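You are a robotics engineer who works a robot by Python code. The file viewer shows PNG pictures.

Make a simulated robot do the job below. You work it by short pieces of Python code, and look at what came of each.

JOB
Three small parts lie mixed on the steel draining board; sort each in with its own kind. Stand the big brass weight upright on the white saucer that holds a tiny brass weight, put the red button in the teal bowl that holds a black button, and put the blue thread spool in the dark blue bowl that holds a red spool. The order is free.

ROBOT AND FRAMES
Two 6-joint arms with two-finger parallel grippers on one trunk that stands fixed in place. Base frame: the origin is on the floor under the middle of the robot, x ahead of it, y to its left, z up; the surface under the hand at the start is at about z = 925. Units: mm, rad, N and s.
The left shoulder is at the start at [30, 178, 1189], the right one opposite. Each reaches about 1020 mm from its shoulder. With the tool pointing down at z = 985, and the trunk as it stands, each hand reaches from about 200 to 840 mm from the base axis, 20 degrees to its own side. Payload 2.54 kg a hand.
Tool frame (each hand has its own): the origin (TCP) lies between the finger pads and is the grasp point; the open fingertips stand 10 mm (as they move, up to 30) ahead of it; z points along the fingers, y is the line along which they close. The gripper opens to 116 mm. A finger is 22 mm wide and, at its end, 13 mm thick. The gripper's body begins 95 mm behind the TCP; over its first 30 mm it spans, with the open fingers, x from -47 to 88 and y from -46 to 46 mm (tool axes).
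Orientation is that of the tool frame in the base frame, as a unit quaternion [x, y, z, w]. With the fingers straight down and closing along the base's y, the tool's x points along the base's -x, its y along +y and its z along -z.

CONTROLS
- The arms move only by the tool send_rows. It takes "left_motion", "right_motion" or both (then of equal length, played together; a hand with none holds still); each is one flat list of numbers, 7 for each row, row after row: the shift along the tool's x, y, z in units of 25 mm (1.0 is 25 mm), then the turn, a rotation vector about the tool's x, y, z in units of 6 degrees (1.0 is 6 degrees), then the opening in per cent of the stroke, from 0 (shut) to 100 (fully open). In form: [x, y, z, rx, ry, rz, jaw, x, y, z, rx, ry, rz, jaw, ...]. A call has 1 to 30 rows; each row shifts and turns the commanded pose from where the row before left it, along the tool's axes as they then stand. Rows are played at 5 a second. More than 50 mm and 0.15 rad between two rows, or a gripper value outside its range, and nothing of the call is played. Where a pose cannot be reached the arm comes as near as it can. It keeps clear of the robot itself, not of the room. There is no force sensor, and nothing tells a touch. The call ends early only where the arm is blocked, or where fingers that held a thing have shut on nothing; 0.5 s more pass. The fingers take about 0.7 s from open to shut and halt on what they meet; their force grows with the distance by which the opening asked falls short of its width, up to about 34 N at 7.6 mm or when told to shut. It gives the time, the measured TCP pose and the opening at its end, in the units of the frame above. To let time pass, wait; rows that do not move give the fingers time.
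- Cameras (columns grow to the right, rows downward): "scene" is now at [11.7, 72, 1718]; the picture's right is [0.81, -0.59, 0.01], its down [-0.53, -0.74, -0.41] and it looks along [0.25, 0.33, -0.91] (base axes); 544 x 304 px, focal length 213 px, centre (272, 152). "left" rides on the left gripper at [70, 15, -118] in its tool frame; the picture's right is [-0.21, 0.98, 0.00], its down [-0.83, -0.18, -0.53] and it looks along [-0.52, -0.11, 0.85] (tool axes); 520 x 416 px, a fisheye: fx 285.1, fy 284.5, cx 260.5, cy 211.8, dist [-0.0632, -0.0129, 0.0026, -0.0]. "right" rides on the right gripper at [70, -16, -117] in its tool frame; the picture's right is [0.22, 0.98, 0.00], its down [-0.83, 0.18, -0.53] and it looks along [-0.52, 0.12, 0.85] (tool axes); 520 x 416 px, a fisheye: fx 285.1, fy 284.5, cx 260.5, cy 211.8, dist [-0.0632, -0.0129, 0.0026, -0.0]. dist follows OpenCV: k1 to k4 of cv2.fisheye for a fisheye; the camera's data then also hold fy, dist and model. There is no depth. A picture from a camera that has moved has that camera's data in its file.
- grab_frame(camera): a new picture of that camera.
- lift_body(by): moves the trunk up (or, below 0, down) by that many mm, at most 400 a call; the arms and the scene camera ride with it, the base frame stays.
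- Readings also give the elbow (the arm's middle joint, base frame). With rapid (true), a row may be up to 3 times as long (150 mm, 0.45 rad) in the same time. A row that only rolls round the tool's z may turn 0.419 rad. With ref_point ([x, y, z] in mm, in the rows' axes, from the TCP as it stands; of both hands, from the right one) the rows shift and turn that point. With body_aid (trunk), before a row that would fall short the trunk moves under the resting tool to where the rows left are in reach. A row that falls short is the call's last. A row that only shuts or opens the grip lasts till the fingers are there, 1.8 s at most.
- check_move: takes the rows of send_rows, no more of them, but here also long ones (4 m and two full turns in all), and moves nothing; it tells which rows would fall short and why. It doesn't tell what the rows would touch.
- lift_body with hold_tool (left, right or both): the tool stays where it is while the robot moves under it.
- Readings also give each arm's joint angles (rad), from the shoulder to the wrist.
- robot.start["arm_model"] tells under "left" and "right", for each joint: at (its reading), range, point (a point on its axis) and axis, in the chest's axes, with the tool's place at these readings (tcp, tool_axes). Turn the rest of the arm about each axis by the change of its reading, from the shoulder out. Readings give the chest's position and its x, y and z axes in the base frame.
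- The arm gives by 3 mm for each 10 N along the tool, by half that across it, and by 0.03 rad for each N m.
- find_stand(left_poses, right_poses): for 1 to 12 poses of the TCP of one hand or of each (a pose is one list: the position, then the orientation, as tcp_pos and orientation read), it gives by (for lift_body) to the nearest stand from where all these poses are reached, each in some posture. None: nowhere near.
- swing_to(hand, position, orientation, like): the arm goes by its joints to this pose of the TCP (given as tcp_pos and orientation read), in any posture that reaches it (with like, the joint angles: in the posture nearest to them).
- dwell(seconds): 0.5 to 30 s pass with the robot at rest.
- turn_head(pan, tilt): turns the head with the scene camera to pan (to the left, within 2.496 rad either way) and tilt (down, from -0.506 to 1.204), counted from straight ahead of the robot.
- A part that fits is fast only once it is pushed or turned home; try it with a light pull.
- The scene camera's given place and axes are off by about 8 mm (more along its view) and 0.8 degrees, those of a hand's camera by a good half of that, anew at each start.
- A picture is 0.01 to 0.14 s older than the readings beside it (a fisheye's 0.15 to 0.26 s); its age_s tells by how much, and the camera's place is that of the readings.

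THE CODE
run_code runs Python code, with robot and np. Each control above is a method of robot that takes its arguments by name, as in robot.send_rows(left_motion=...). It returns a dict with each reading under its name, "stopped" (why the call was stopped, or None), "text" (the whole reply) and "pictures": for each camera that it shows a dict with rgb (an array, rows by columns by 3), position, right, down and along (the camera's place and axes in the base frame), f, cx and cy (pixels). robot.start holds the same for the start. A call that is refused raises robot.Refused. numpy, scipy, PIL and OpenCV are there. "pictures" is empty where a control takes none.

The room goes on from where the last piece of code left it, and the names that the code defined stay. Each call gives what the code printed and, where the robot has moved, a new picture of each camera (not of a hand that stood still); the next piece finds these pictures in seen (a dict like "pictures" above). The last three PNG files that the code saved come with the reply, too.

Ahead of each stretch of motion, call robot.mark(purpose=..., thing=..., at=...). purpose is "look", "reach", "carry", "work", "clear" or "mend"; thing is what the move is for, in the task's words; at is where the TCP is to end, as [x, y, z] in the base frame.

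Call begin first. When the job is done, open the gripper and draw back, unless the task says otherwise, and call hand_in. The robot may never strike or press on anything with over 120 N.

Request:
begin()

```text
The code runs in /workdir/runs/start0.
t: 0.0
left_tcp_pos: [335.8, 384.0, 1209.0]
left_orientation: [0.0, 1.0, -0.001, 0.0]
left_width: 116.2
left_joint angles: [0.562, -0.171, 0.0, 1.813, -0.007, 1.564, -0.56]
left_elbow: [-19.3, 144.9, 1536.8]
right_tcp_pos: [512.1, 35.0, 1197.6]
right_orientation: [0.0, 1.0, 0.0, 0.0]
right_width: 116.1
right_joint angles: [-0.389, 0.293, 0.0, 1.829, 0.009, 1.566, 0.389]
right_elbow: [123.1, -139.1, 1529.6]
trunk travel left (down, up): [-237.0, 303.0]
chest position: [1.8, 13.6, 1190.6]
chest axes: [[1.0, 0.0004, -0.002], [-0.0004, 0.9999, -0.0115], [0.002, 0.0115, 0.9999]]
head pan, tilt: [0.941, 1.136]
at 0 s; pictures: scene, right, left
```

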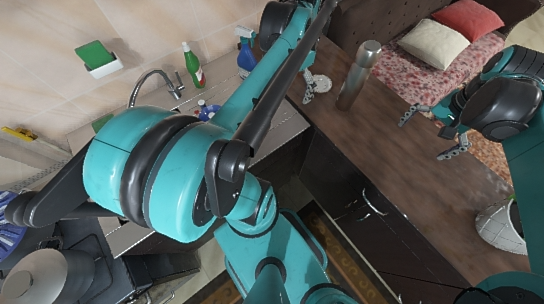

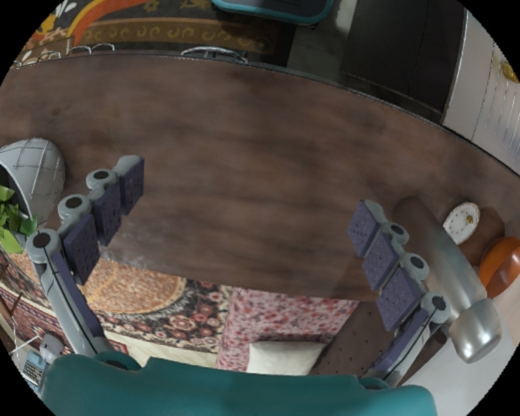

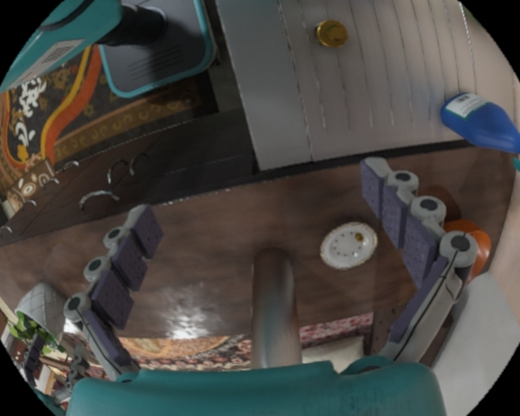

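```python
import cv2, json
from PIL import Image
s=robot.start
print({k:v for k,v in s.items() if k not in('pictures','text')})
for k,p in s['pictures'].items():
    print(k,{a:b for a,b in p.items() if a!='rgb'})
    Image.fromarray(p['rgb']).resize((p['rgb'].shape[1]*3,p['rgb'].shape[0]*3),Image.BICUBIC).save(k+'_0.png')
```

```text
{'stopped': None, 't': 0.0, 'left_tcp_pos': [335.8, 384.0, 1209.0], 'left_orientation': [0.0, 1.0, -0.001, 0.0], 'left_width': 116.2, 'left_joint angles': [0.562, -0.171, 0.0, 1.813, -0.007, 1.564, -0.56], 'left_elbow': [-19.3, 144.9, 1536.8], 'right_tcp_pos': [512.1, 35.0, 1197.6], 'right_orientation': [0.0, 1.0, 0.0, 0.0], 'right_width': 116.1, 'right_joint angles': [-0.389, 0.293, 0.0, 1.829, 0.009, 1.566, 0.389], 'right_elbow': [123.1, -139.1, 1529.6], 'trunk travel left (down, up)': [-237.0, 303.0], 'chest position': [1.8, 13.6, 1190.6], 'chest axes': [[1.0, 0.0004, -0.002], [-0.0004, 0.9999, -0.0115], [0.002, 0.0115, 0.9999]], 'head pan, tilt': [0.941, 1.136], 'arm_model': {'left': {'at': [0.5613, -0.17017, 0.0, 1.81287, -0.00768, 1.56347, -0.56095], 'range': [[-2.25147, 2.25147], [-0.90757, 1.46608], [0.0, 0.0], [0.48869, 2.9147], [-2.86234, 2.86234], [-2.00713, 2.00713], [-3.00197, 3.00197]], 'point': [[27.9, 166.3, -162.4], [27.6, 164.4, 1.3], [12.1, 153.7, 105.7], [-23.8, 128.5, 349.3], [244.6, 298.1, 273.6], [329.2, 351.3, 274.4], [329.5, 352.7, 209.4]], 'axis': [[-0.002, -0.0115, 0.9999], [0.0, 0.0, 0.0], [0.0, 0.0, 0.0], [0.0, 0.0, 0.0], [-0.8466, -0.5322, -0.0078], [-0.5323, 0.8464, 0.0163], [-0.0041, -0.0218, 0.9998]], 'slides': [False, False, False, False, False, False, False], 'tcp': [330.2, 356.7, 29.4], 'tool_axes': [[-1.0, -0.0002, -0.0041], [-0.0003, 0.9998, 0.0218], [0.0041, 0.0218, -0.9998]]}, 'right': {'at': [-0.38956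, 0.29356, 0.0, 1.82858, 0.0089, 1.56504, 0.38938], 'range': [[-2.25147, 2.25147], [-0.90757, 1.46608], [0.0, 0.0], [0.48869, 2.9147], [-2.86234, 2.86234], [-2.00713, 2.00713], [-3.00197, 3.00197]], 'point': [[27.9, -189.9, -166.5], [27.6, -191.8, -2.8], [55.8, -181.3, 99.0], [121.6, -156.8, 336.3], [413.7, -36.0, 255.1], [506.2, 2.0, 255.7], [506.4, 3.4, 190.7]], 'axis': [[0.002, 0.0115, -0.9999], [0.0, 0.0, 0.0], [0.0, 0.0, 0.0], [0.0, 0.0, 0.0], [0.925, 0.3798, 0.0062], [-0.3799, 0.9248, 0.0188], [0.0039, 0.0219, -0.9998]], 'slides': [False, False, False, False, False, False, False], 'tcp': [507.1, 7.4, 10.8], 'tool_axes': [[-1.0, -0.0003, -0.0039], [-0.0004, 0.9998, 0.0219], [0.0039, 0.0219, -0.9998]]}}}
scene {'position': array([  11.7,   72. , 1718. ]), 'right': array([ 0.8087, -0.5882,  0.0051]), 'down': array([-0.5342, -0.7381, -0.412 ]), 'along': array([ 0.2461,  0.3304, -0.9112]), 'f': 213.0, 'cx': 272.0, 'cy': 152.0, 'age_s': 0.023}
right {'position': array([ 441.7,   20.3, 1316.4]), 'right': array([-0.2159,  0.9765, -0.0014]), 'down': array([0.8258, 0.1834, 0.5334]), 'along': array([ 0.521 ,  0.1139, -0.846 ]), 'f': 285.1, 'cx': 260.5, 'cy': 211.8, 'fy': 284.5, 'dist': array([-0.0632, -0.0129,  0.0026, -0.    ]), 'model': 'fisheye', 'age_s': 0.232}
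left {'position': array([ 264.6,  401.2, 1326.9]), 'right': array([ 2.13e-01,  9.77e-01, -2.00e-04]), 'down': array([ 0.826 , -0.18  ,  0.5342]), 'along': array([ 0.5219, -0.1139, -0.8454]), 'f': 285.1, 'cx': 260.5, 'cy': 211.8, 'fy': 284.5, 'dist': array([-0.0632, -0.0129,  0.0026, -0.    ]), 'model': 'fisheye', 'age_s': 0.211}
at 0 s; pictures: scene_0.png, right_0.png, left_0.png
```

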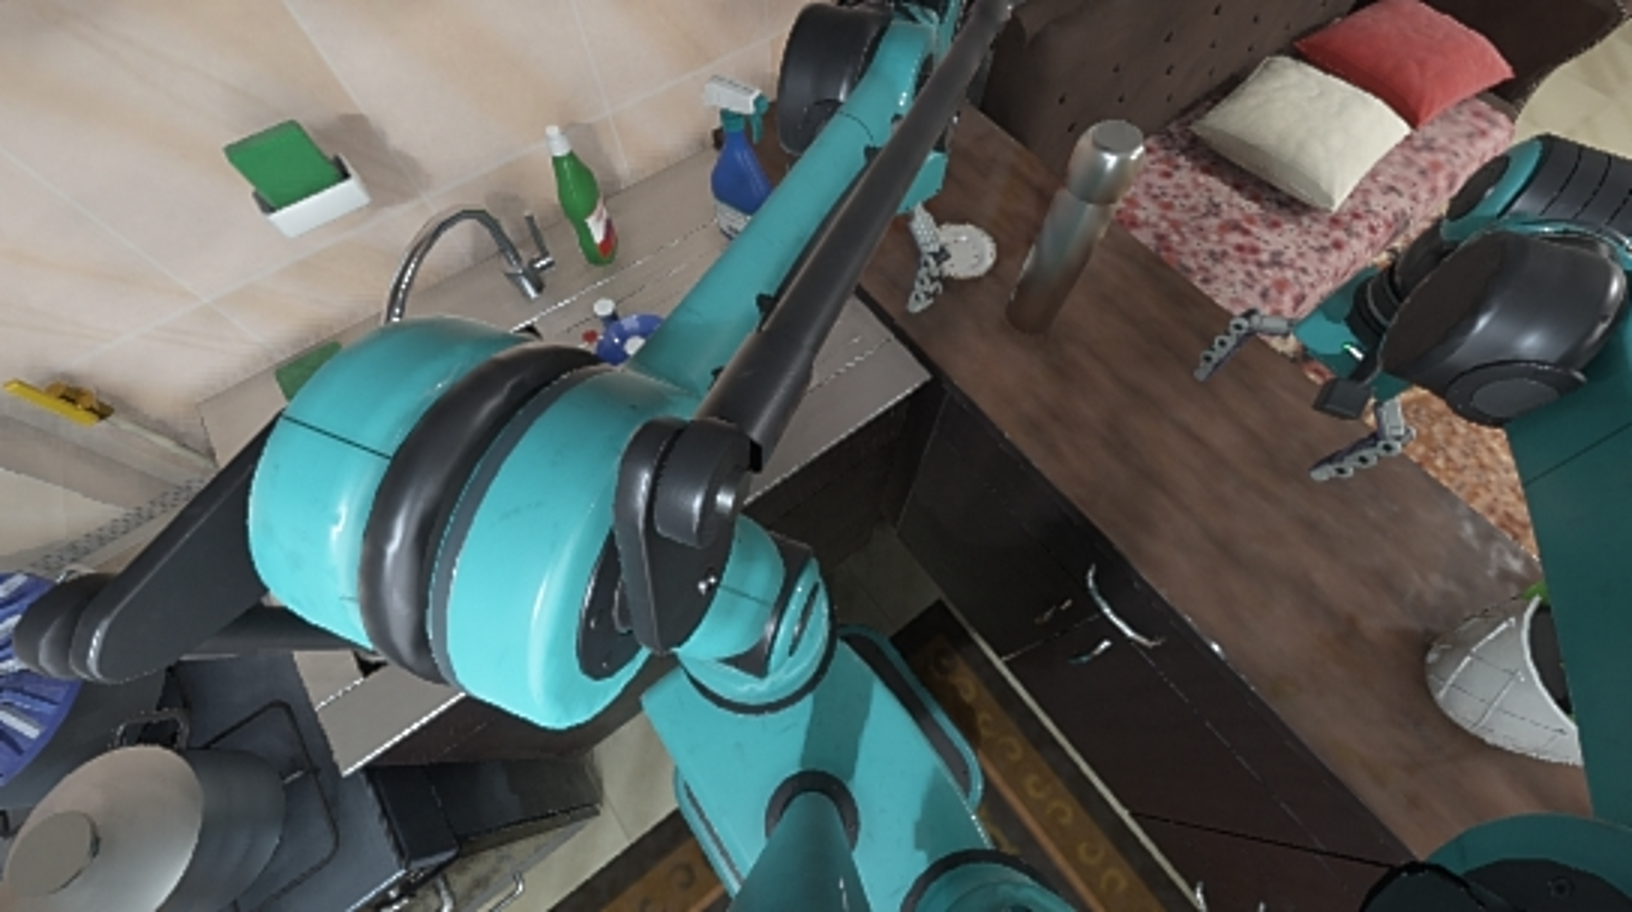

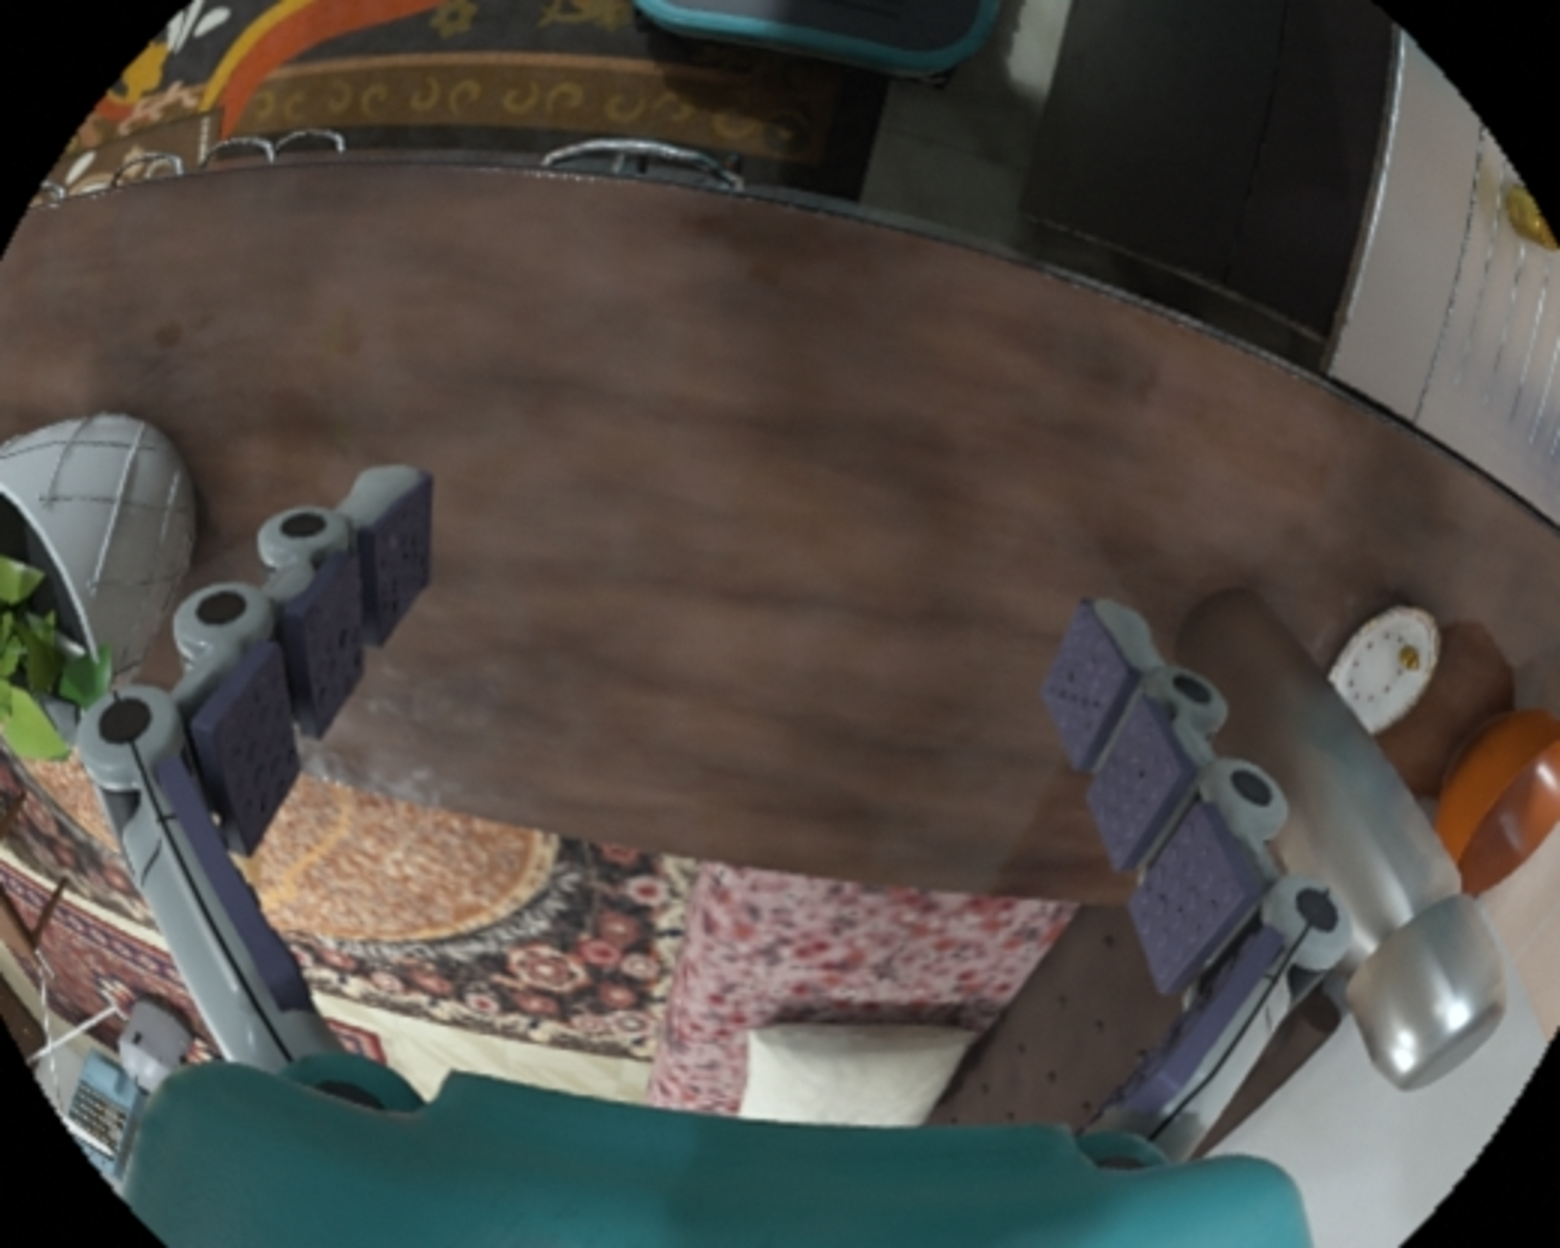

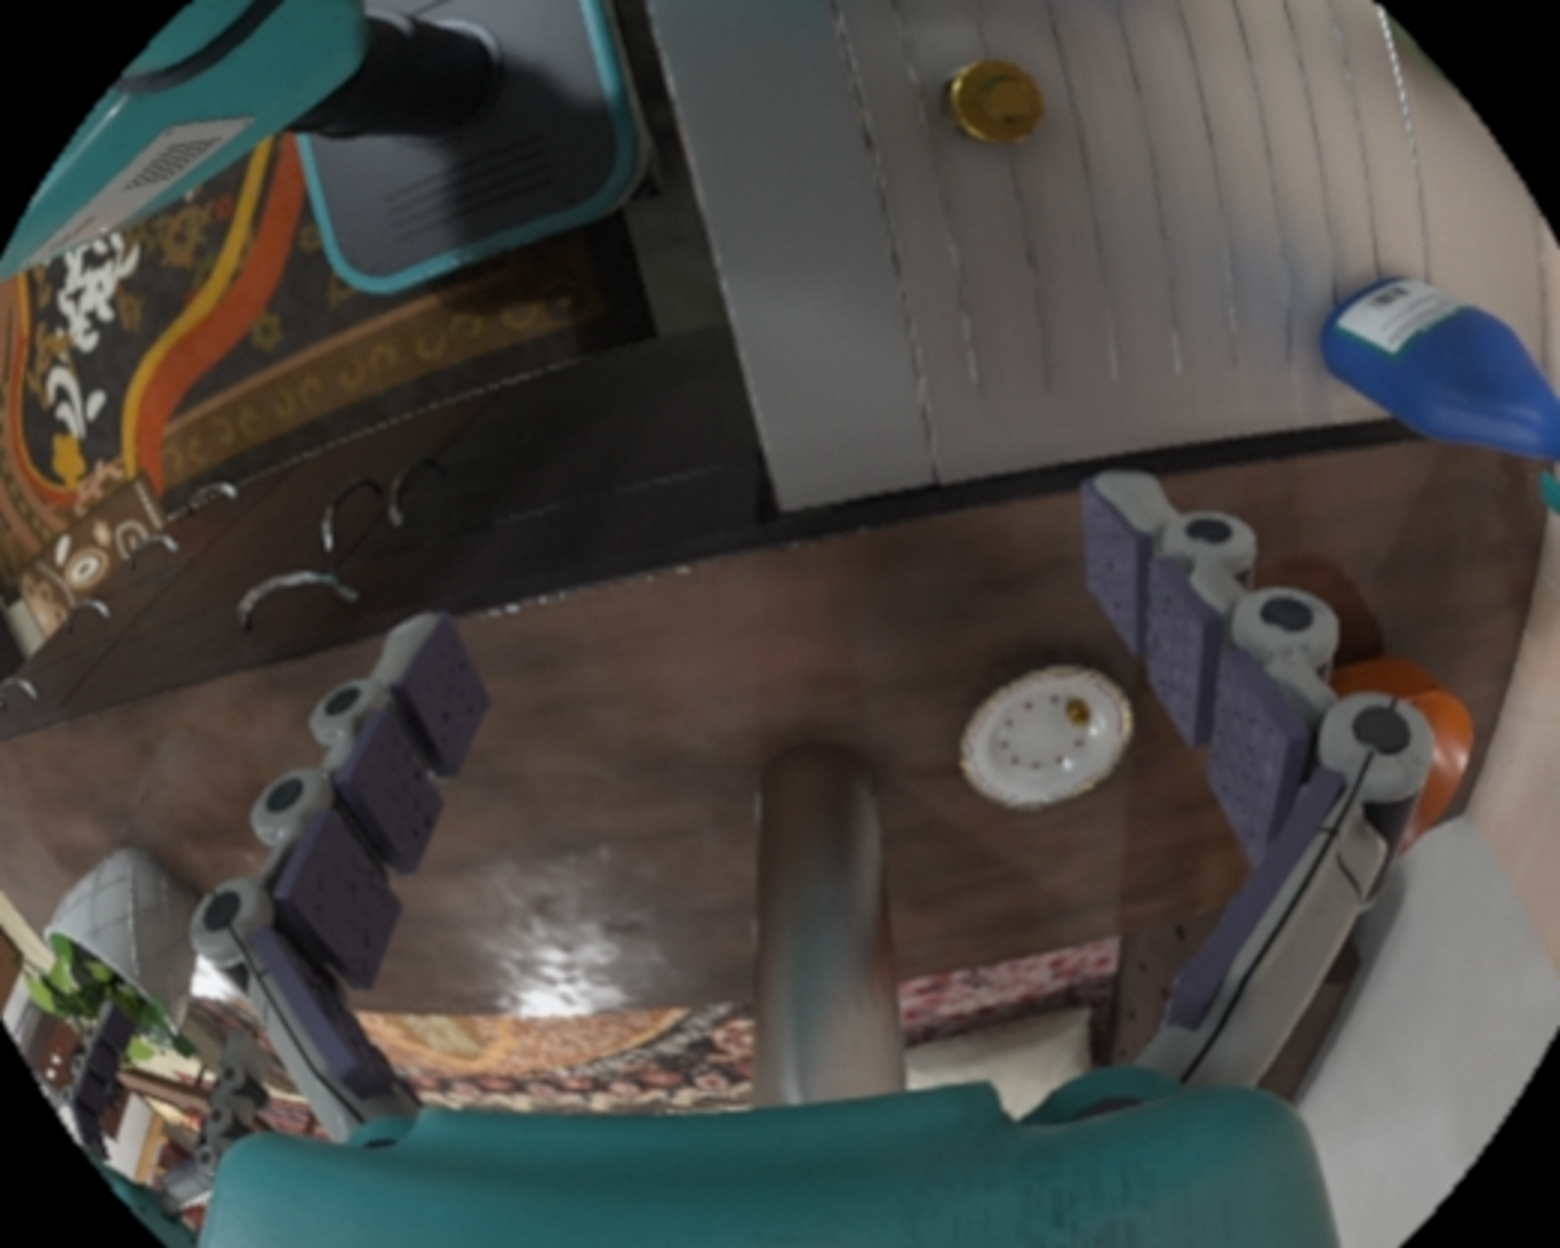

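```python
from scipy.spatial.transform import Rotation as R
def ray(p,u,v):
    if p.get('model')=='fisheye':
        K=np.array([[p['f'],0,p['cx']],[0,p['fy'],p['cy']],[0,0,1.]])
        x=(u-p['cx'])/p['f']; y=(v-p['cy'])/p['fy']
        td=np.hypot(x,y); th=td; k=p['dist']
        for i in range(30):
            th=td/(1+k[0]*th**2+k[1]*th**4+k[2]*th**6+k[3]*th**8)
        s_=np.sin(th)/max(td,1e-9)
        d=np.array([x*s_,y*s_,np.cos(th)])
    else:
        d=np.array([(u-p['cx'])/p['f'],(v-p['cy'])/p['f'],1.])
    w=d[0]*np.array(p['right'])+d[1]*np.array(p['down'])+d[2]*np.array(p['along'])
    return w/np.linalg.norm(w)
def hit(p,u,v,z):
    w=ray(p,u,v); o=np.array(p['position']); return o+w*(z-o[2])/w[2]
def proj(p,X):
    d=np.array(X,float)-np.array(p['position'])
    c=np.array([d@p['right'],d@p['down'],d@p['along']])
    if p.get('model')=='fisheye':
        r=np.hypot(c[0],c[1]); th=np.arctan2(r,c[2]);k=p['dist']
        td=th*(1+k[0]*th**2+k[1]*th**4+k[2]*th**6+k[3]*th**8)
        return np.array([p['cx']+p['f']*td*c[0]/r,p['cy']+p['fy']*td*c[1]/r])
    return np.array([p['cx']+p['f']*c[0]/c[2],p['cy']+p['f']*c[1]/c[2]])
def tri(obs):
    A=np.zeros((3,3));b=np.zeros(3)
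    for p,u,v in obs:
        w=ray(p,u,v);M=np.eye(3)-np.outer(w,w);A+=M;b+=M@np.array(p['position'])
    X=np.linalg.solve(A,b)
    return X,[np.round(proj(p,X)-[u,v],1) for p,u,v in obs]
def crop(p,x0,y0,x1,y1,name,sc=None):
    im=Image.fromarray(p['rgb']).crop((x0,y0,x1,y1))
    sc=sc or max(1,int(1000/max(x1-x0,y1-y0)))
    im=im.resize(((x1-x0)*sc,(y1-y0)*sc),Image.BICUBIC)
    a=np.array(im).copy()
    st=10 if sc>=6 else 20
    for x in range((x0//st+1)*st,x1,st):
        X=int((x-x0+.5)*sc);cv2.line(a,(X,0),(X,8),(255,255,0),1);cv2.putText(a,str(x),(X-12,20),0,0.4,(255,255,0),1)
    for y in range((y0//st+1)*st,y1,st):
        Y=int((y-y0+.5)*sc);cv2.line(a,(0,Y),(8,Y),(255,255,0),1);cv2.putText(a,str(y),(10,Y+4),0,0.4,(255,255,0),1)
    Image.fromarray(a).save(name); return sc
np.set_printoptions(precision=1,suppress=True)
P0=s['pictures'];S,L,Rr=P0['scene'],P0['left'],P0['right']
print('weight',hit(L,332,33,950),tri([(L,332,33),(Rr,512,72)]))
print('saucer',tri([(L,349,245),(Rr,461,223),(S,320,83)]))
print('tiny',tri([(L,359,237),(Rr,469.5,219)]))
print('red',hit(S,196.5,112,930),'blue',hit(S,210,113,950),'white',hit(S,201,102,950))
print('corner',tri([(L,260,170.5),(Rr,443,124),(S,310,125)]))
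print('thermos top',tri([(Rr,484,346),(S,372,46)]), 'base',hit(S,343,104,925))
print('spray',hit(L,462,112,925),hit(S,245,75,925))
crop(S,170,70,260,140,'a.png');crop(L,300,0,380,70,'b.png');crop(L,310,205,390,285,'c.png')
```

```text
weight [247.2 500.3 950. ] (array([244.1, 509.2, 913.4]), [array([-0.7, -0.8]), array([0.1, 0.7])])
saucer (array([618.3, 501.4, 929. ]), [array([ 3.8, -0.5]), array([2. , 1.6]), array([1.3, 2.4])])
tiny (array([601.4, 513.2, 929.9]), [array([-0.2, -0.3]), array([0.1, 0.3])])
red [ 68.1 710.9 930. ] blue [111.2 656.1 950. ] white [107.6 730.4 950. ]
corner (array([449.3, 364.8, 896.2]), [array([ 2.9, -1.7]), array([3.4, 2.3]), array([1.7, 2.1])])
thermos top (array([ 647.2,  372.6, 1216. ]), [array([-0. ,  0.2]), array([-0.1,  0.1])]) base [629.3 364.  925. ]
spray [384.3 739.2 925. ] [361.7 770.3 925. ]
at 0 s; pictures: a.png, b.png, c.png
```

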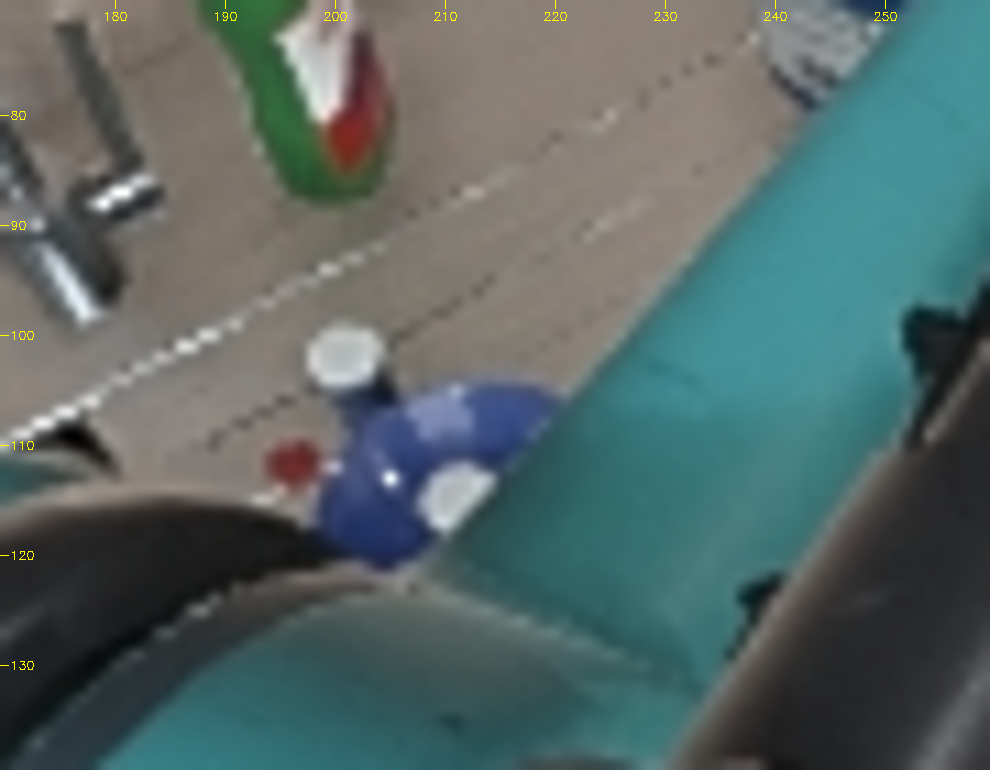

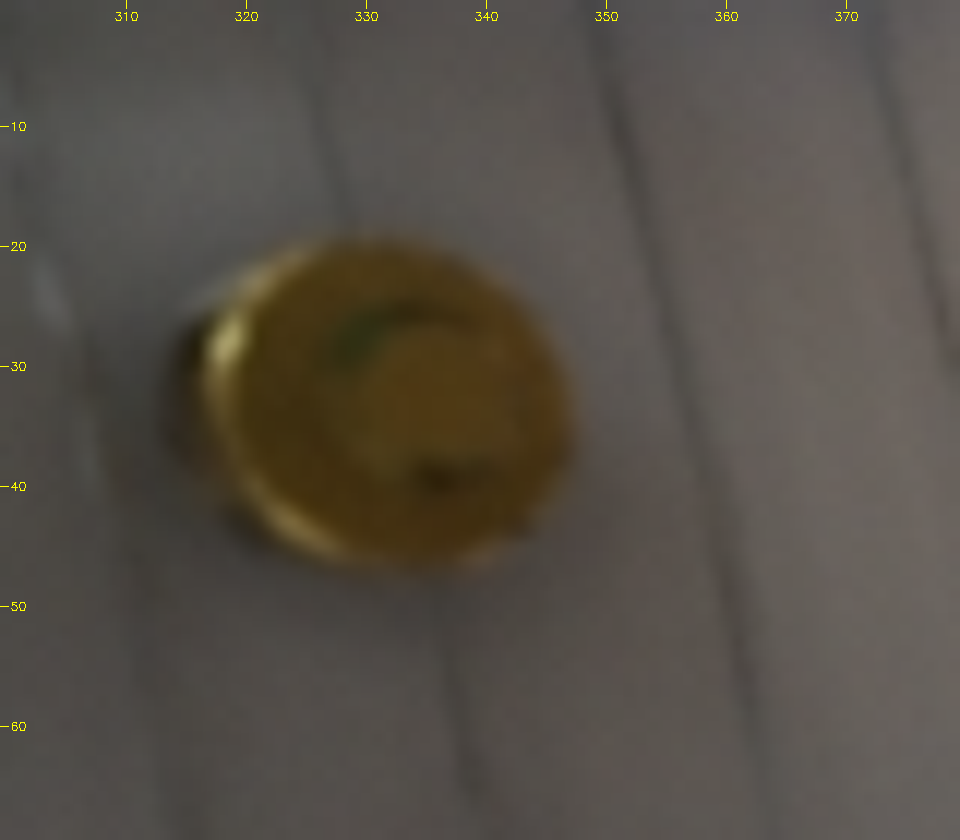

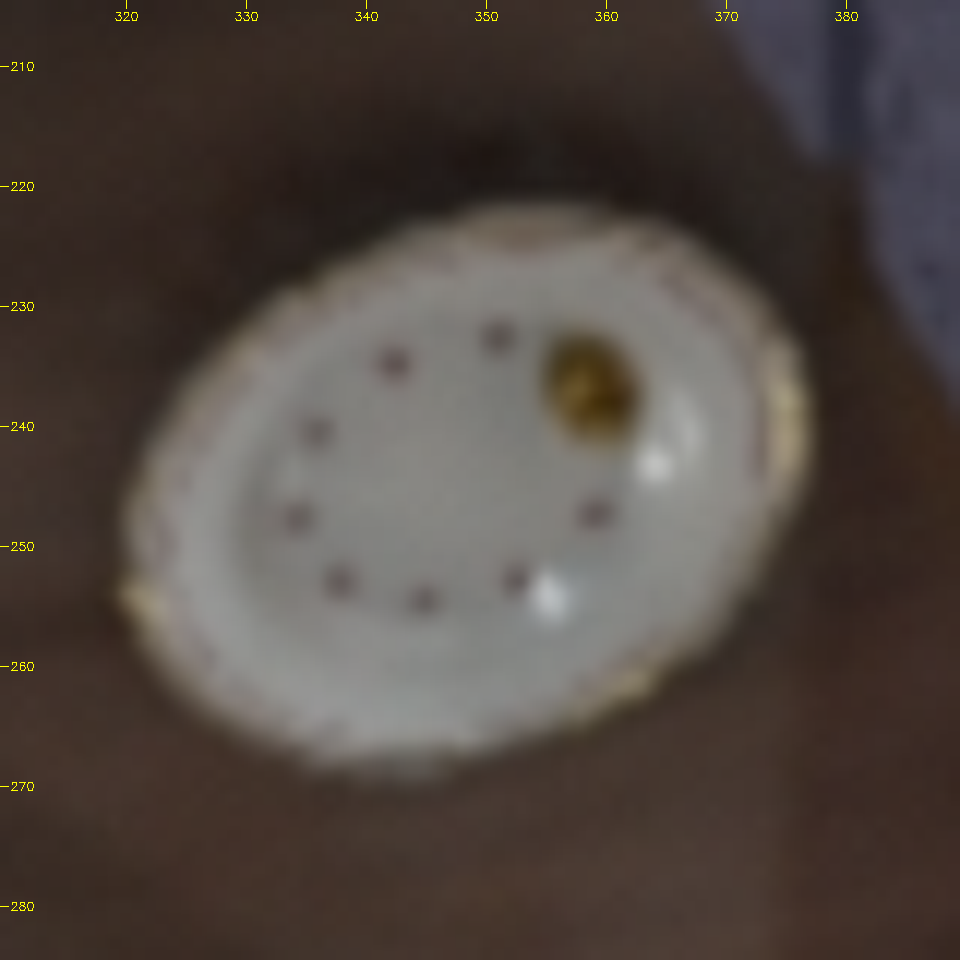

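```python
from scipy.spatial.transform import Slerp
from scipy.interpolate import CubicSpline, PchipInterpolator
R0=R.from_quat([0,1,0,0])
def ori(yaw,pitch=0,roll=0):
    # pitch>0: fingertips lead along heading (wrist leans back); roll about heading
    return R.from_euler('z',yaw,degrees=True)*R.from_euler('y',-pitch,degrees=True)*R.from_euler('x',roll,degrees=True)*R0
st={'r':s,'jaw':100.}
def cur():
    r=st['r'];return np.array(r['left_tcp_pos']),R.from_quat(r['left_orientation'])
def plan(wps,v=35.,w=0.13,ease=True,start=None):
    """wps: list of (pos,rot,jaw%) ; smooth path through them"""
    p0,r0=start or cur()
    P=[p0]+[np.array(a[0],float) for a in wps];Q=[r0]+[a[1] for a in wps];J=[st['jaw']]+[a[2] for a in wps]
    T=[0]
    for i in range(1,len(P)):
        T.append(T[-1]+max(np.linalg.norm(P[i]-P[i-1])/v,(Q[i-1].inv()*Q[i]).magnitude()/w,0.05))
    T=np.array(T);sp=PchipInterpolator(T,np.array(P));sl=Slerp(T,R.concatenate(Q))
    n=int(np.ceil(T[-1]))+(1 if ease else 0)
    while True:
        wt=np.ones(n)
        if ease and n>=3: wt[0]=.55;wt[-1]=.45
        ts=np.clip(np.cumsum(wt)/wt.sum()*T[-1],0,T[-1])
        rows=[];pp,rr=p0,r0;ok=True
        for t in ts:
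            p=sp(t);r=sl(t);d=rr.inv().apply(p-pp);rv=(rr.inv()*r).as_rotvec()
            if np.linalg.norm(d)>49 or np.linalg.norm(rv)>0.148: ok=False
            rows+=list(d/25)+list(np.degrees(rv)/6)+[float(np.interp(t,T,J))];pp,rr=p,r
        if ok: return [float(x) for x in rows]
        n+=1
def show(r):
    p=np.array(r['left_tcp_pos']);q=R.from_quat(r['left_orientation'])
    print('t',r['t'],'stopped',r['stopped'],'tcp',p,'ypr',(q*R0.inv()).as_euler('ZYX',degrees=True),'w',r['left_width'],'j',r['left_joint angles'],'elbow',r['left_elbow'],'chest',r.get('chest position'))
def send(rows):
    r=robot.send_rows(left_motion=rows);st['r']=r;st['jaw']=rows[-1];show(r);return r
def go(wps,**k): return send(plan(wps,**k))
def chk(wps,**k): print(robot.check_move(left_motion=plan(wps,**k))['text'])
for n,(u,v) in dict(faucet=(178,97),green=(200,85),wall1=(67,135),wall2=(238,50),button=(196.2,111.7)).items(): print(n,hit(S,u,v,895))
wp=[([215,530,1140],ori(70),100)]
chk(wp)
robot.mark(purpose='reach',thing='blue thread spool',at=[115,765,930])
r=go(wp)
```

```text
faucet [ 39.4 868.  895. ]
green [159.6 872.  895. ]
wall1 [-444.5  962.3  895. ]
wall2 [441.  967.6 895. ]
button [ 70.2 741.6 895. ]
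every row is in reach
t 3.5 stopped None tcp [ 213.3  529.8 1141.3] ypr [69.8  0.  -0.3] w 116.2 j [1.077, -0.026, 0.0, 2.049, 0.0, 1.56, 0.141] elbow [25.3, 171.4, 1542.3] chest [2.4, 14.7, 1189.8]
at 4 s; pictures: scene, left
```

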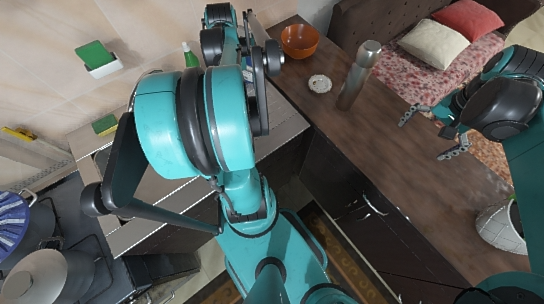

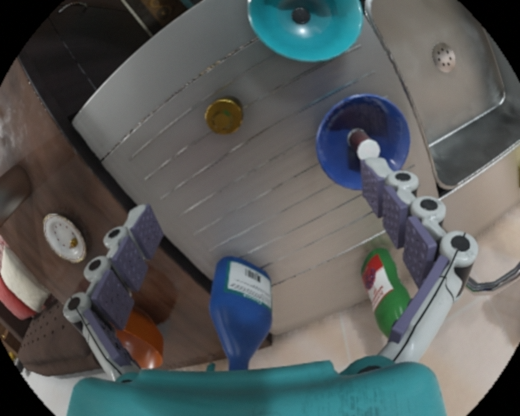

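```python
L1=seen['left'];S1=seen['scene']
print({a:b for a,b in L1.items() if a!='rgb'})
crop(L1,190,0,450,210,'a.png',5);crop(L1,190,85,260,150,'b.png');crop(S1,260,10,400,130,'c.png')
```

```text
{'position': array([ 174.2,  469.2, 1258.7]), 'right': array([-0.8,  0.5, -0. ]), 'down': array([0.5, 0.7, 0.5]), 'along': array([ 0.3,  0.4, -0.8]), 'f': 285.1, 'cx': 260.5, 'cy': 211.8, 'fy': 284.5, 'dist': array([-0.1, -0. ,  0. , -0. ]), 'model': 'fisheye', 'age_s': 0.22}
at 4 s; pictures: a.png, b.png, c.png
```

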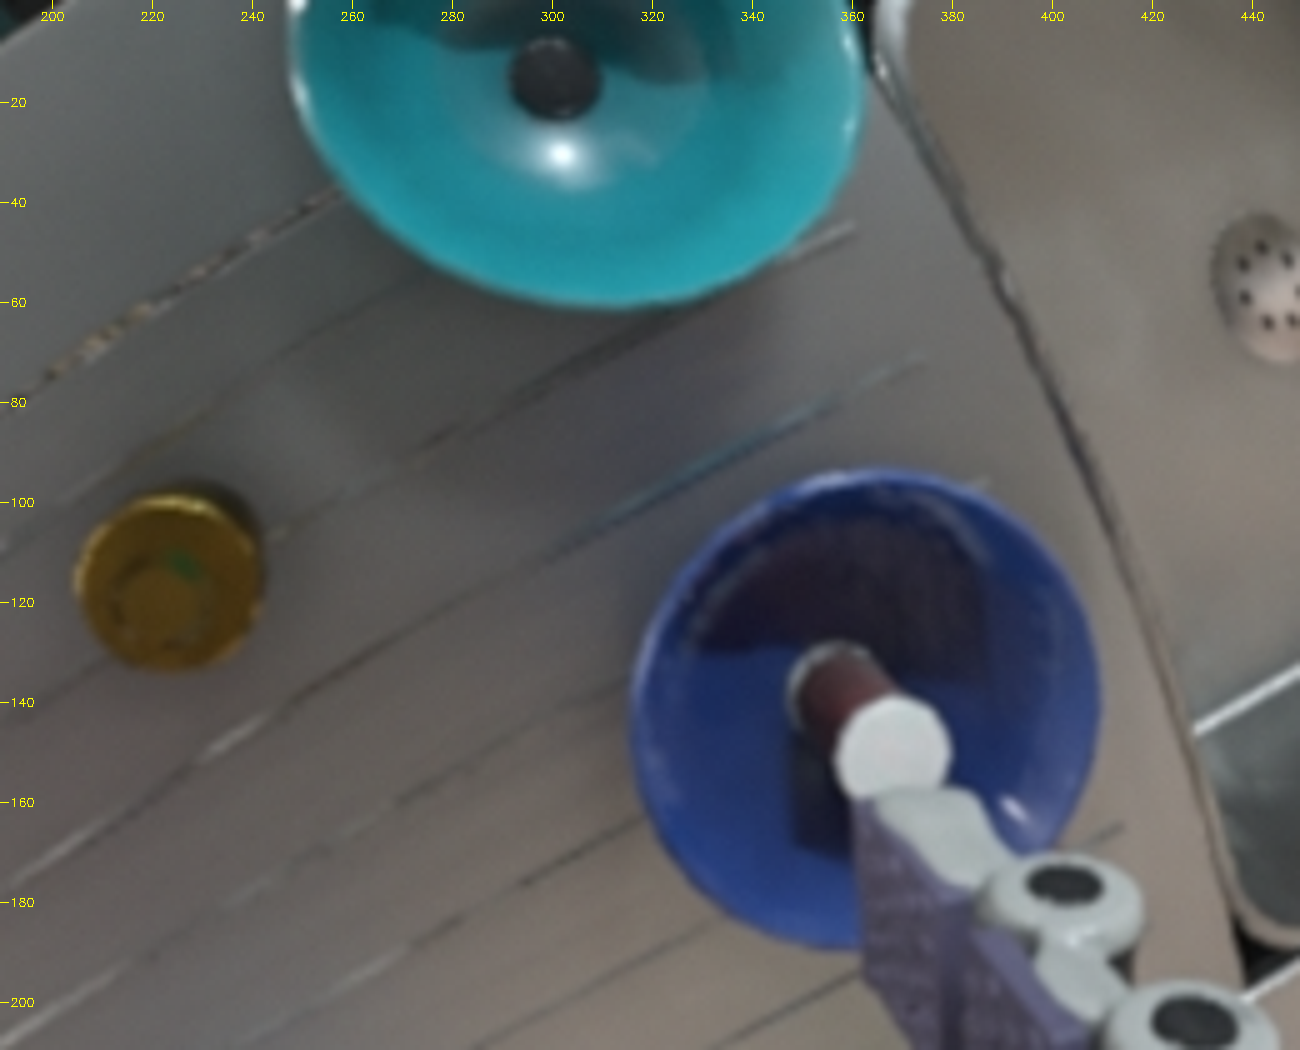

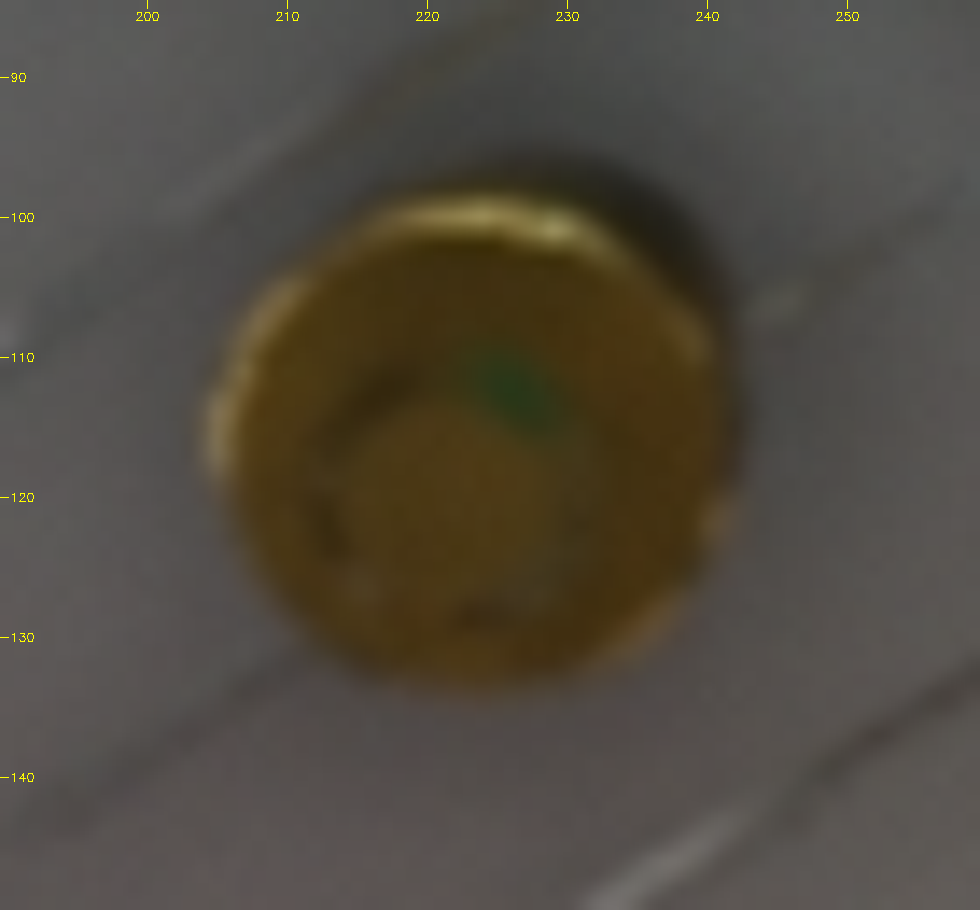

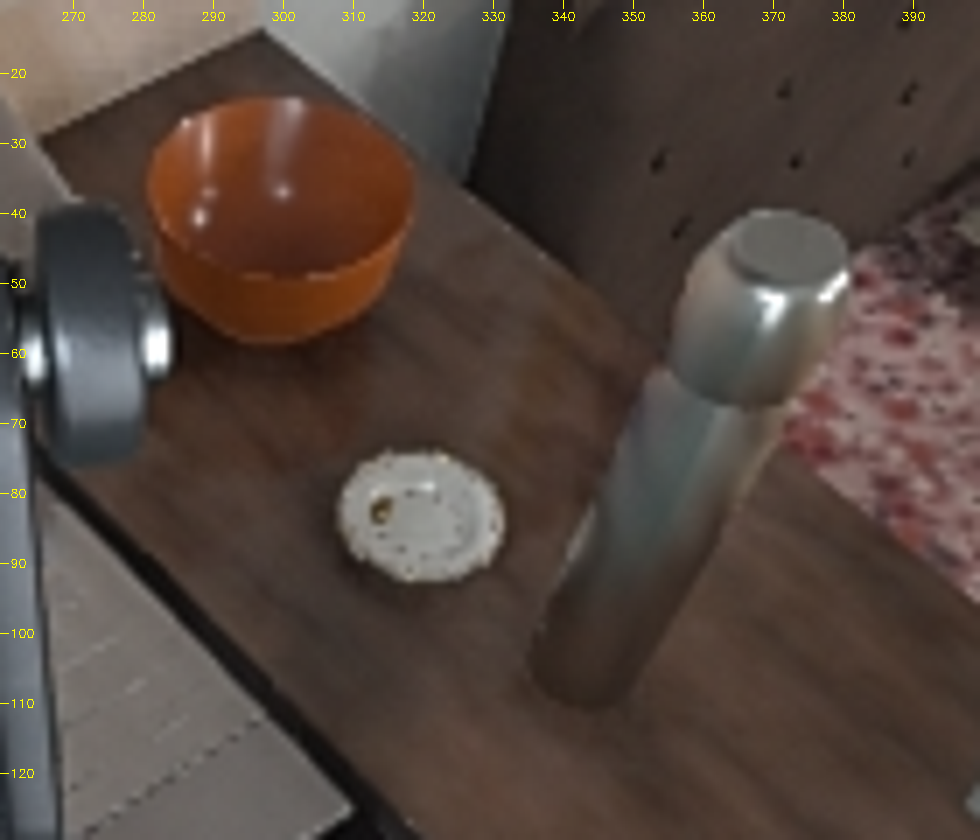

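```python
print('weight shoulder',tri([(L,332,33),(L1,223,116.3)]))
print('weight knob',tri([(L,336,32.5),(L1,221.6,120.3)]))
print('corner',tri([(L,260,170.5),(L1,73,123)]))
print('red spool top',tri([(S,211.2,114.7),(L1,368,149)]))
print('tiny',tri([(L,358.8,236.6),(L1,74,242),(Rr,469.5,219)]))
for z in (900,910,920): print(z,'red spool base',hit(L1,357,138,z),'black',hit(L1,301,15.5,z))
def circ(P):
    P=np.array(P)[:,:2];A=np.c_[2*P,np.ones(len(P))];c=np.linalg.lstsq(A,(P**2).sum(1),rcond=None)[0];r=np.sqrt(c[2]+c[0]**2+c[1]**2)
    return c[:2],round(r,1),round(float(np.std(np.linalg.norm(P-c[:2],axis=1))),2)
blue1=[(315.8,143),(323,117),(340,100),(364,93),(390,101),(404,119),(409.7,139),(405,162),(358,189),(337,184),(322,169)]
teal1=[(247.5,10),(253,30),(268,47),(290,59),(312,61.5),(335,57),(353,44),(362,20)]
for z in (930,940,950,960): print(z,circ([hit(L1,u,v,z) for u,v in blue1]),circ([hit(L1,u,v,z) for u,v in teal1]),'spool',hit(S,201,102,z),hit(S,211.2,114.7,z))
crop(L1,0,90,130,280,'a.png')
```

```text
weight shoulder (array([247.9, 503.8, 944.2]), [array([1.6, 0.5]), array([-0.2, -1.9])])
weight knob (array([248.2, 505.1, 959.7]), [array([1.5, 0.5]), array([-0.2, -1.8])])
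corner (array([451.8, 363.3, 900. ]), [array([2.3, 0.7]), array([-0.3, -2.4])])
red spool top (array([116.1, 636.4, 948.6]), [array([2.1, 1.1]), array([6.8, 3.8])])
tiny (array([601.2, 512.6, 932.8]), [array([0.1, 1. ]), array([ 0.8, -2. ]), array([0.6, 0.9])])
900 red spool base [121.9 629.4 900. ] black [102.8 446.8 900. ]
910 red spool base [123.4 624.9 910. ] black [104.8 447.5 910. ]
920 red spool base [124.8 620.5 920. ] black [106.8 448.1 920. ]
930 (array([119. , 628.8]), np.float64(66.7), 0.79) (array([ 99.1, 445.8]), np.float64(66.5), 0.24) spool [110.1 747.6 930. ] [113.7 660.3 930. ]
940 (array([120.7, 624. ]), np.float64(64.7), 0.77) (array([101.4, 446.5]), np.float64(64.4), 0.23) spool [108.9 739.  940. ] [112.4 652.9 940. ]
950 (array([122.3, 619.1]), np.float64(62.7), 0.74) (array([103.6, 447.2]), np.float64(62.4), 0.23) spool [107.6 730.4 950. ] [111.1 645.4 950. ]
960 (array([124. , 614.3]), np.float64(60.6), 0.72) (array([105.9, 448. ]), np.float64(60.4), 0.22) spool [106.4 721.8 960. ] [109.8 638.  960. ]
at 4 s; pictures: a.png
```

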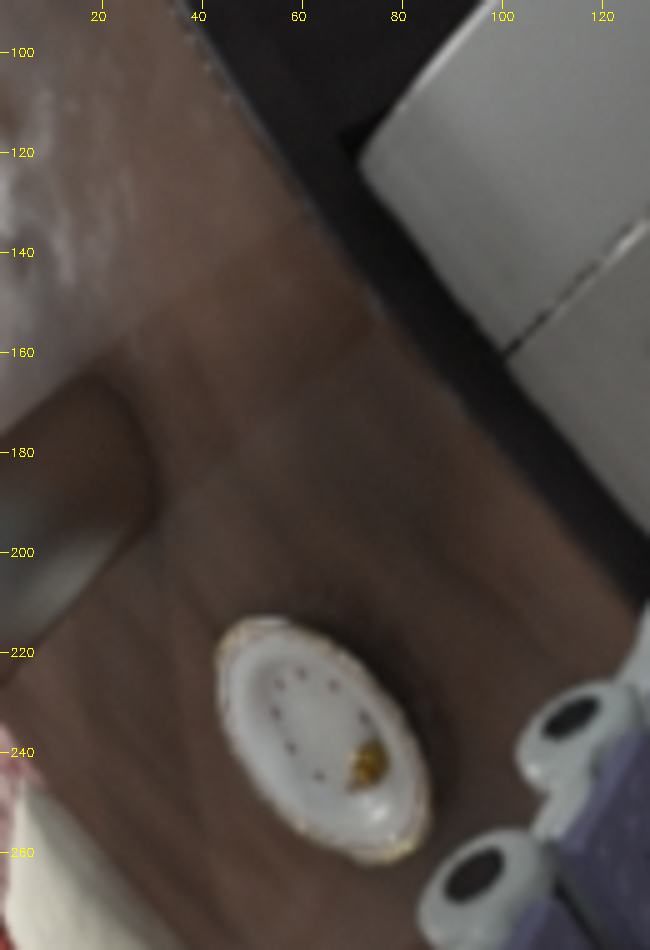

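```python
wp=[([110,703,1040],ori(85),55)]
chk(wp)
robot.mark(purpose='reach',thing='blue thread spool',at=[108,712,945])
r=go(wp)
```

```text
every row is in reach
t 5.7 stopped None tcp [ 108.5  702.8 1040.7] ypr [85.4  0.   0. ] w 63.5 j [1.419, 0.476, 0.0, 2.265, -0.003, 1.557, 0.07] elbow [56.6, 339.0, 1501.5] chest [1.7, 14.5, 1188.2]
at 6 s; pictures: scene, left
```

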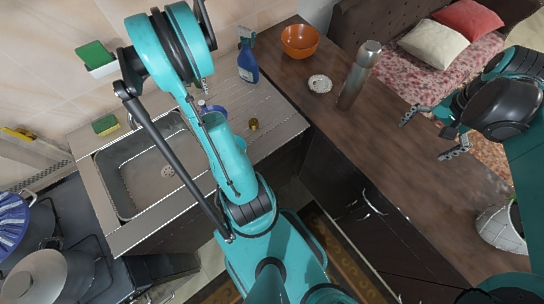

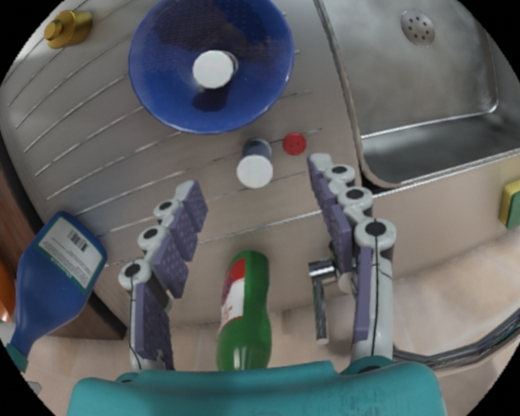

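```python
L2=seen['left'];S2=seen['scene']
print(L2['position'])
crop(L2,220,115,320,200,'a.png',10);crop(L2,120,0,310,145,'b.png',6);crop(L2,30,0,110,60,'c.png',12)
```

```text
[  87.4  633.7 1158.6]
at 6 s; pictures: a.png, b.png, c.png
```

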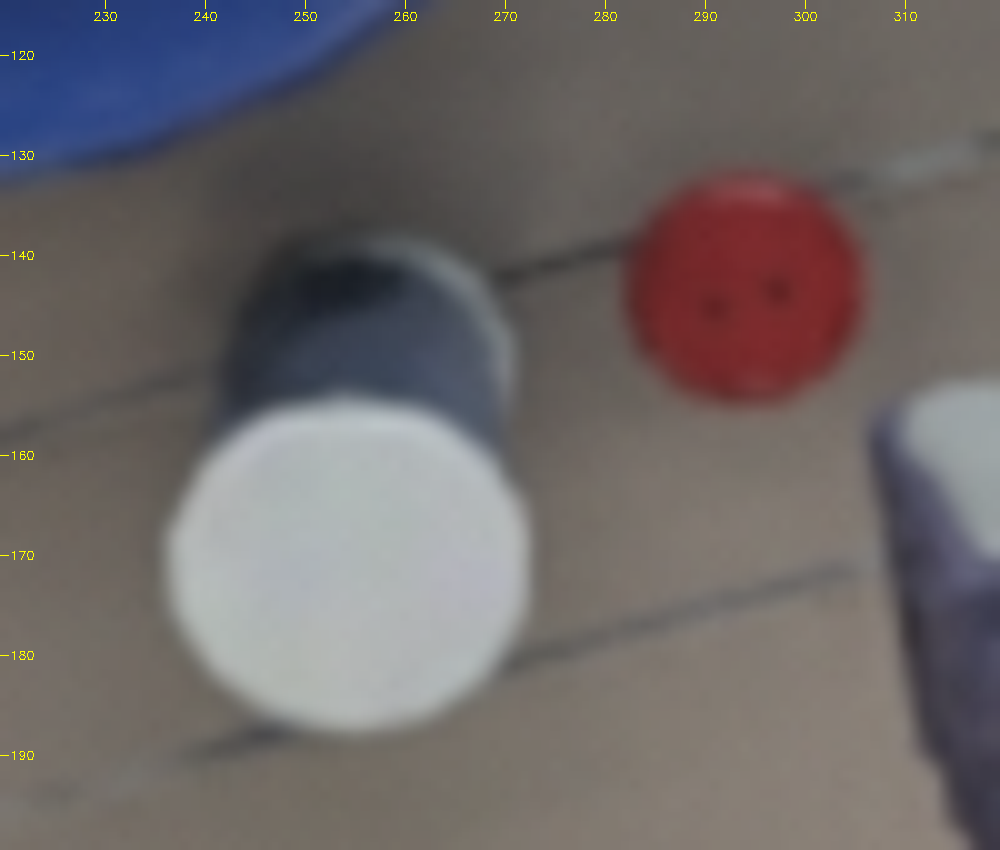

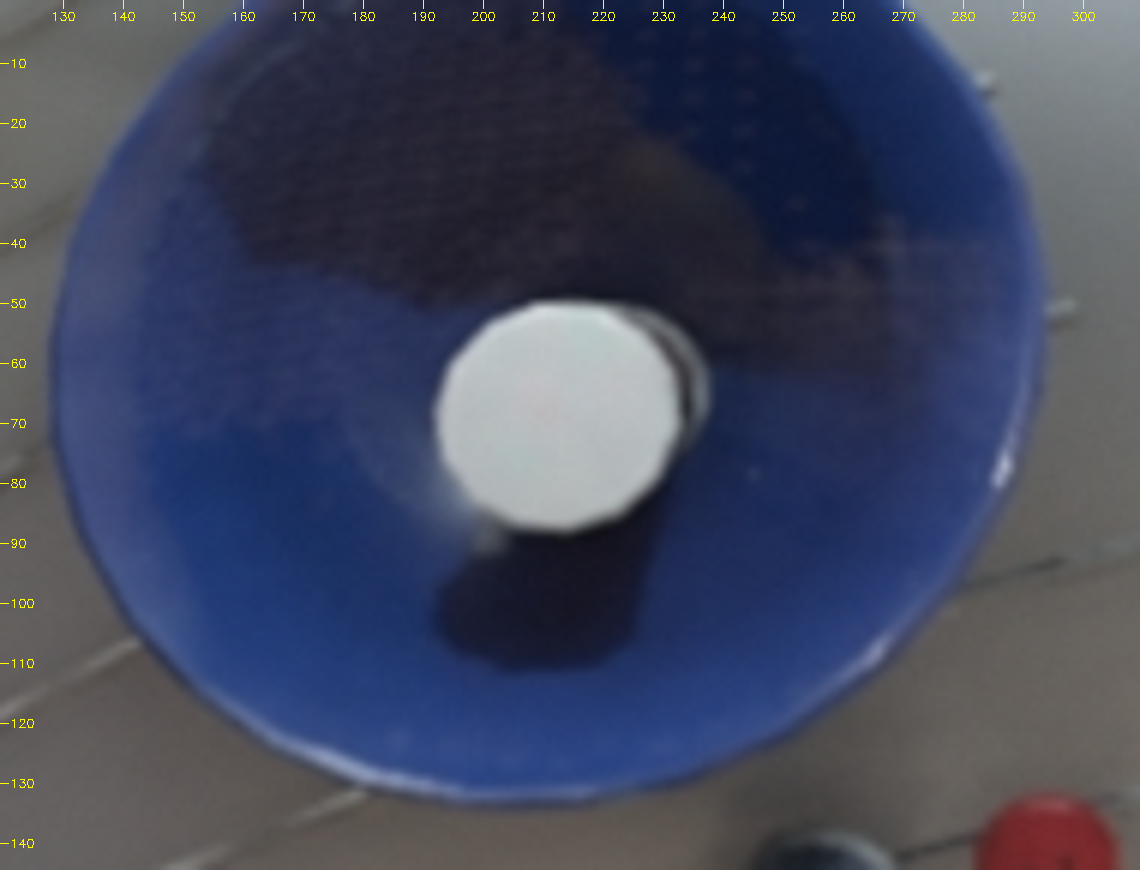

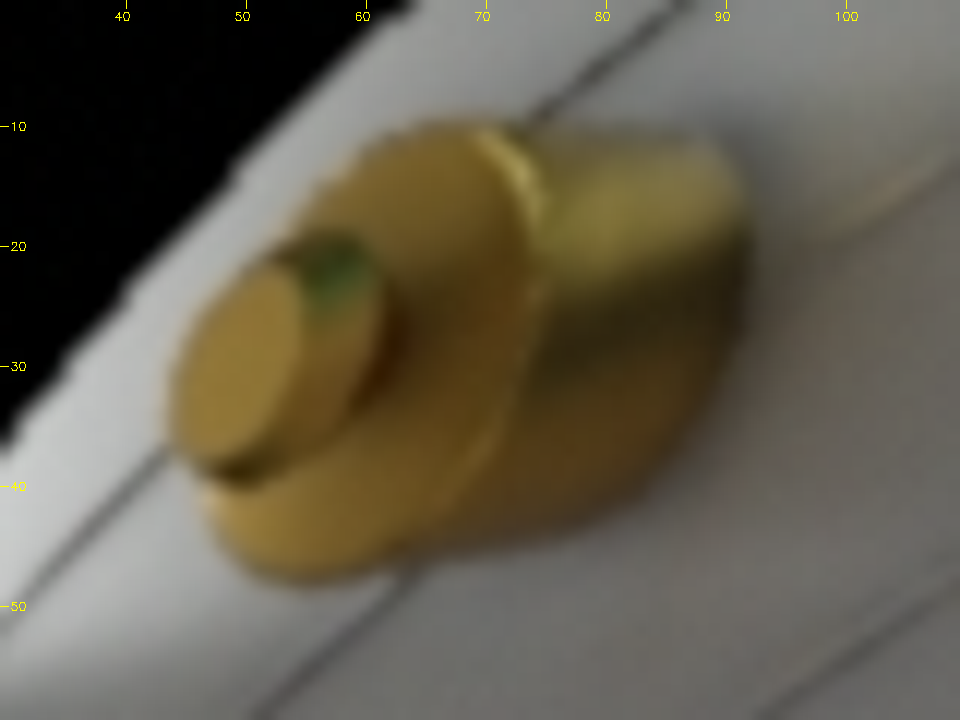

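```python
for uv in [(360.5,45.5),(374.5,71),(387,96),(414,165.5)]: print('L1',uv,hit(L1,*uv,903))
for uv in [(285,13),(298.5,50.5),(311,92.5),(322,128),(305,171.5)]: print('L2',uv,hit(L2,*uv,903))
crop(L1,90,130,280,280,'a.png',6);crop(L2,0,80,130,260,'b.png',6);crop(L,290,90,460,180,'c.png',7)
```

```text
L1 (360.5, 45.5) [ 55.9 516.  903. ]
L1 (374.5, 71) [ 55.7 555.1 903. ]
L1 (387, 96) [ 55.1 594.  903. ]
L1 (414, 165.5) [ 54.9 712.5 903. ]
L2 (285, 13) [ 53.7 599.6 903. ]
L2 (298.5, 50.5) [ 53.1 638.5 903. ]
L2 (311, 92.5) [ 53.  680.1 903. ]
L2 (322, 128) [ 51.2 716.2 903. ]
L2 (305, 171.5) [ 77.6 756.  903. ]
at 6 s; pictures: a.png, b.png, c.png
```

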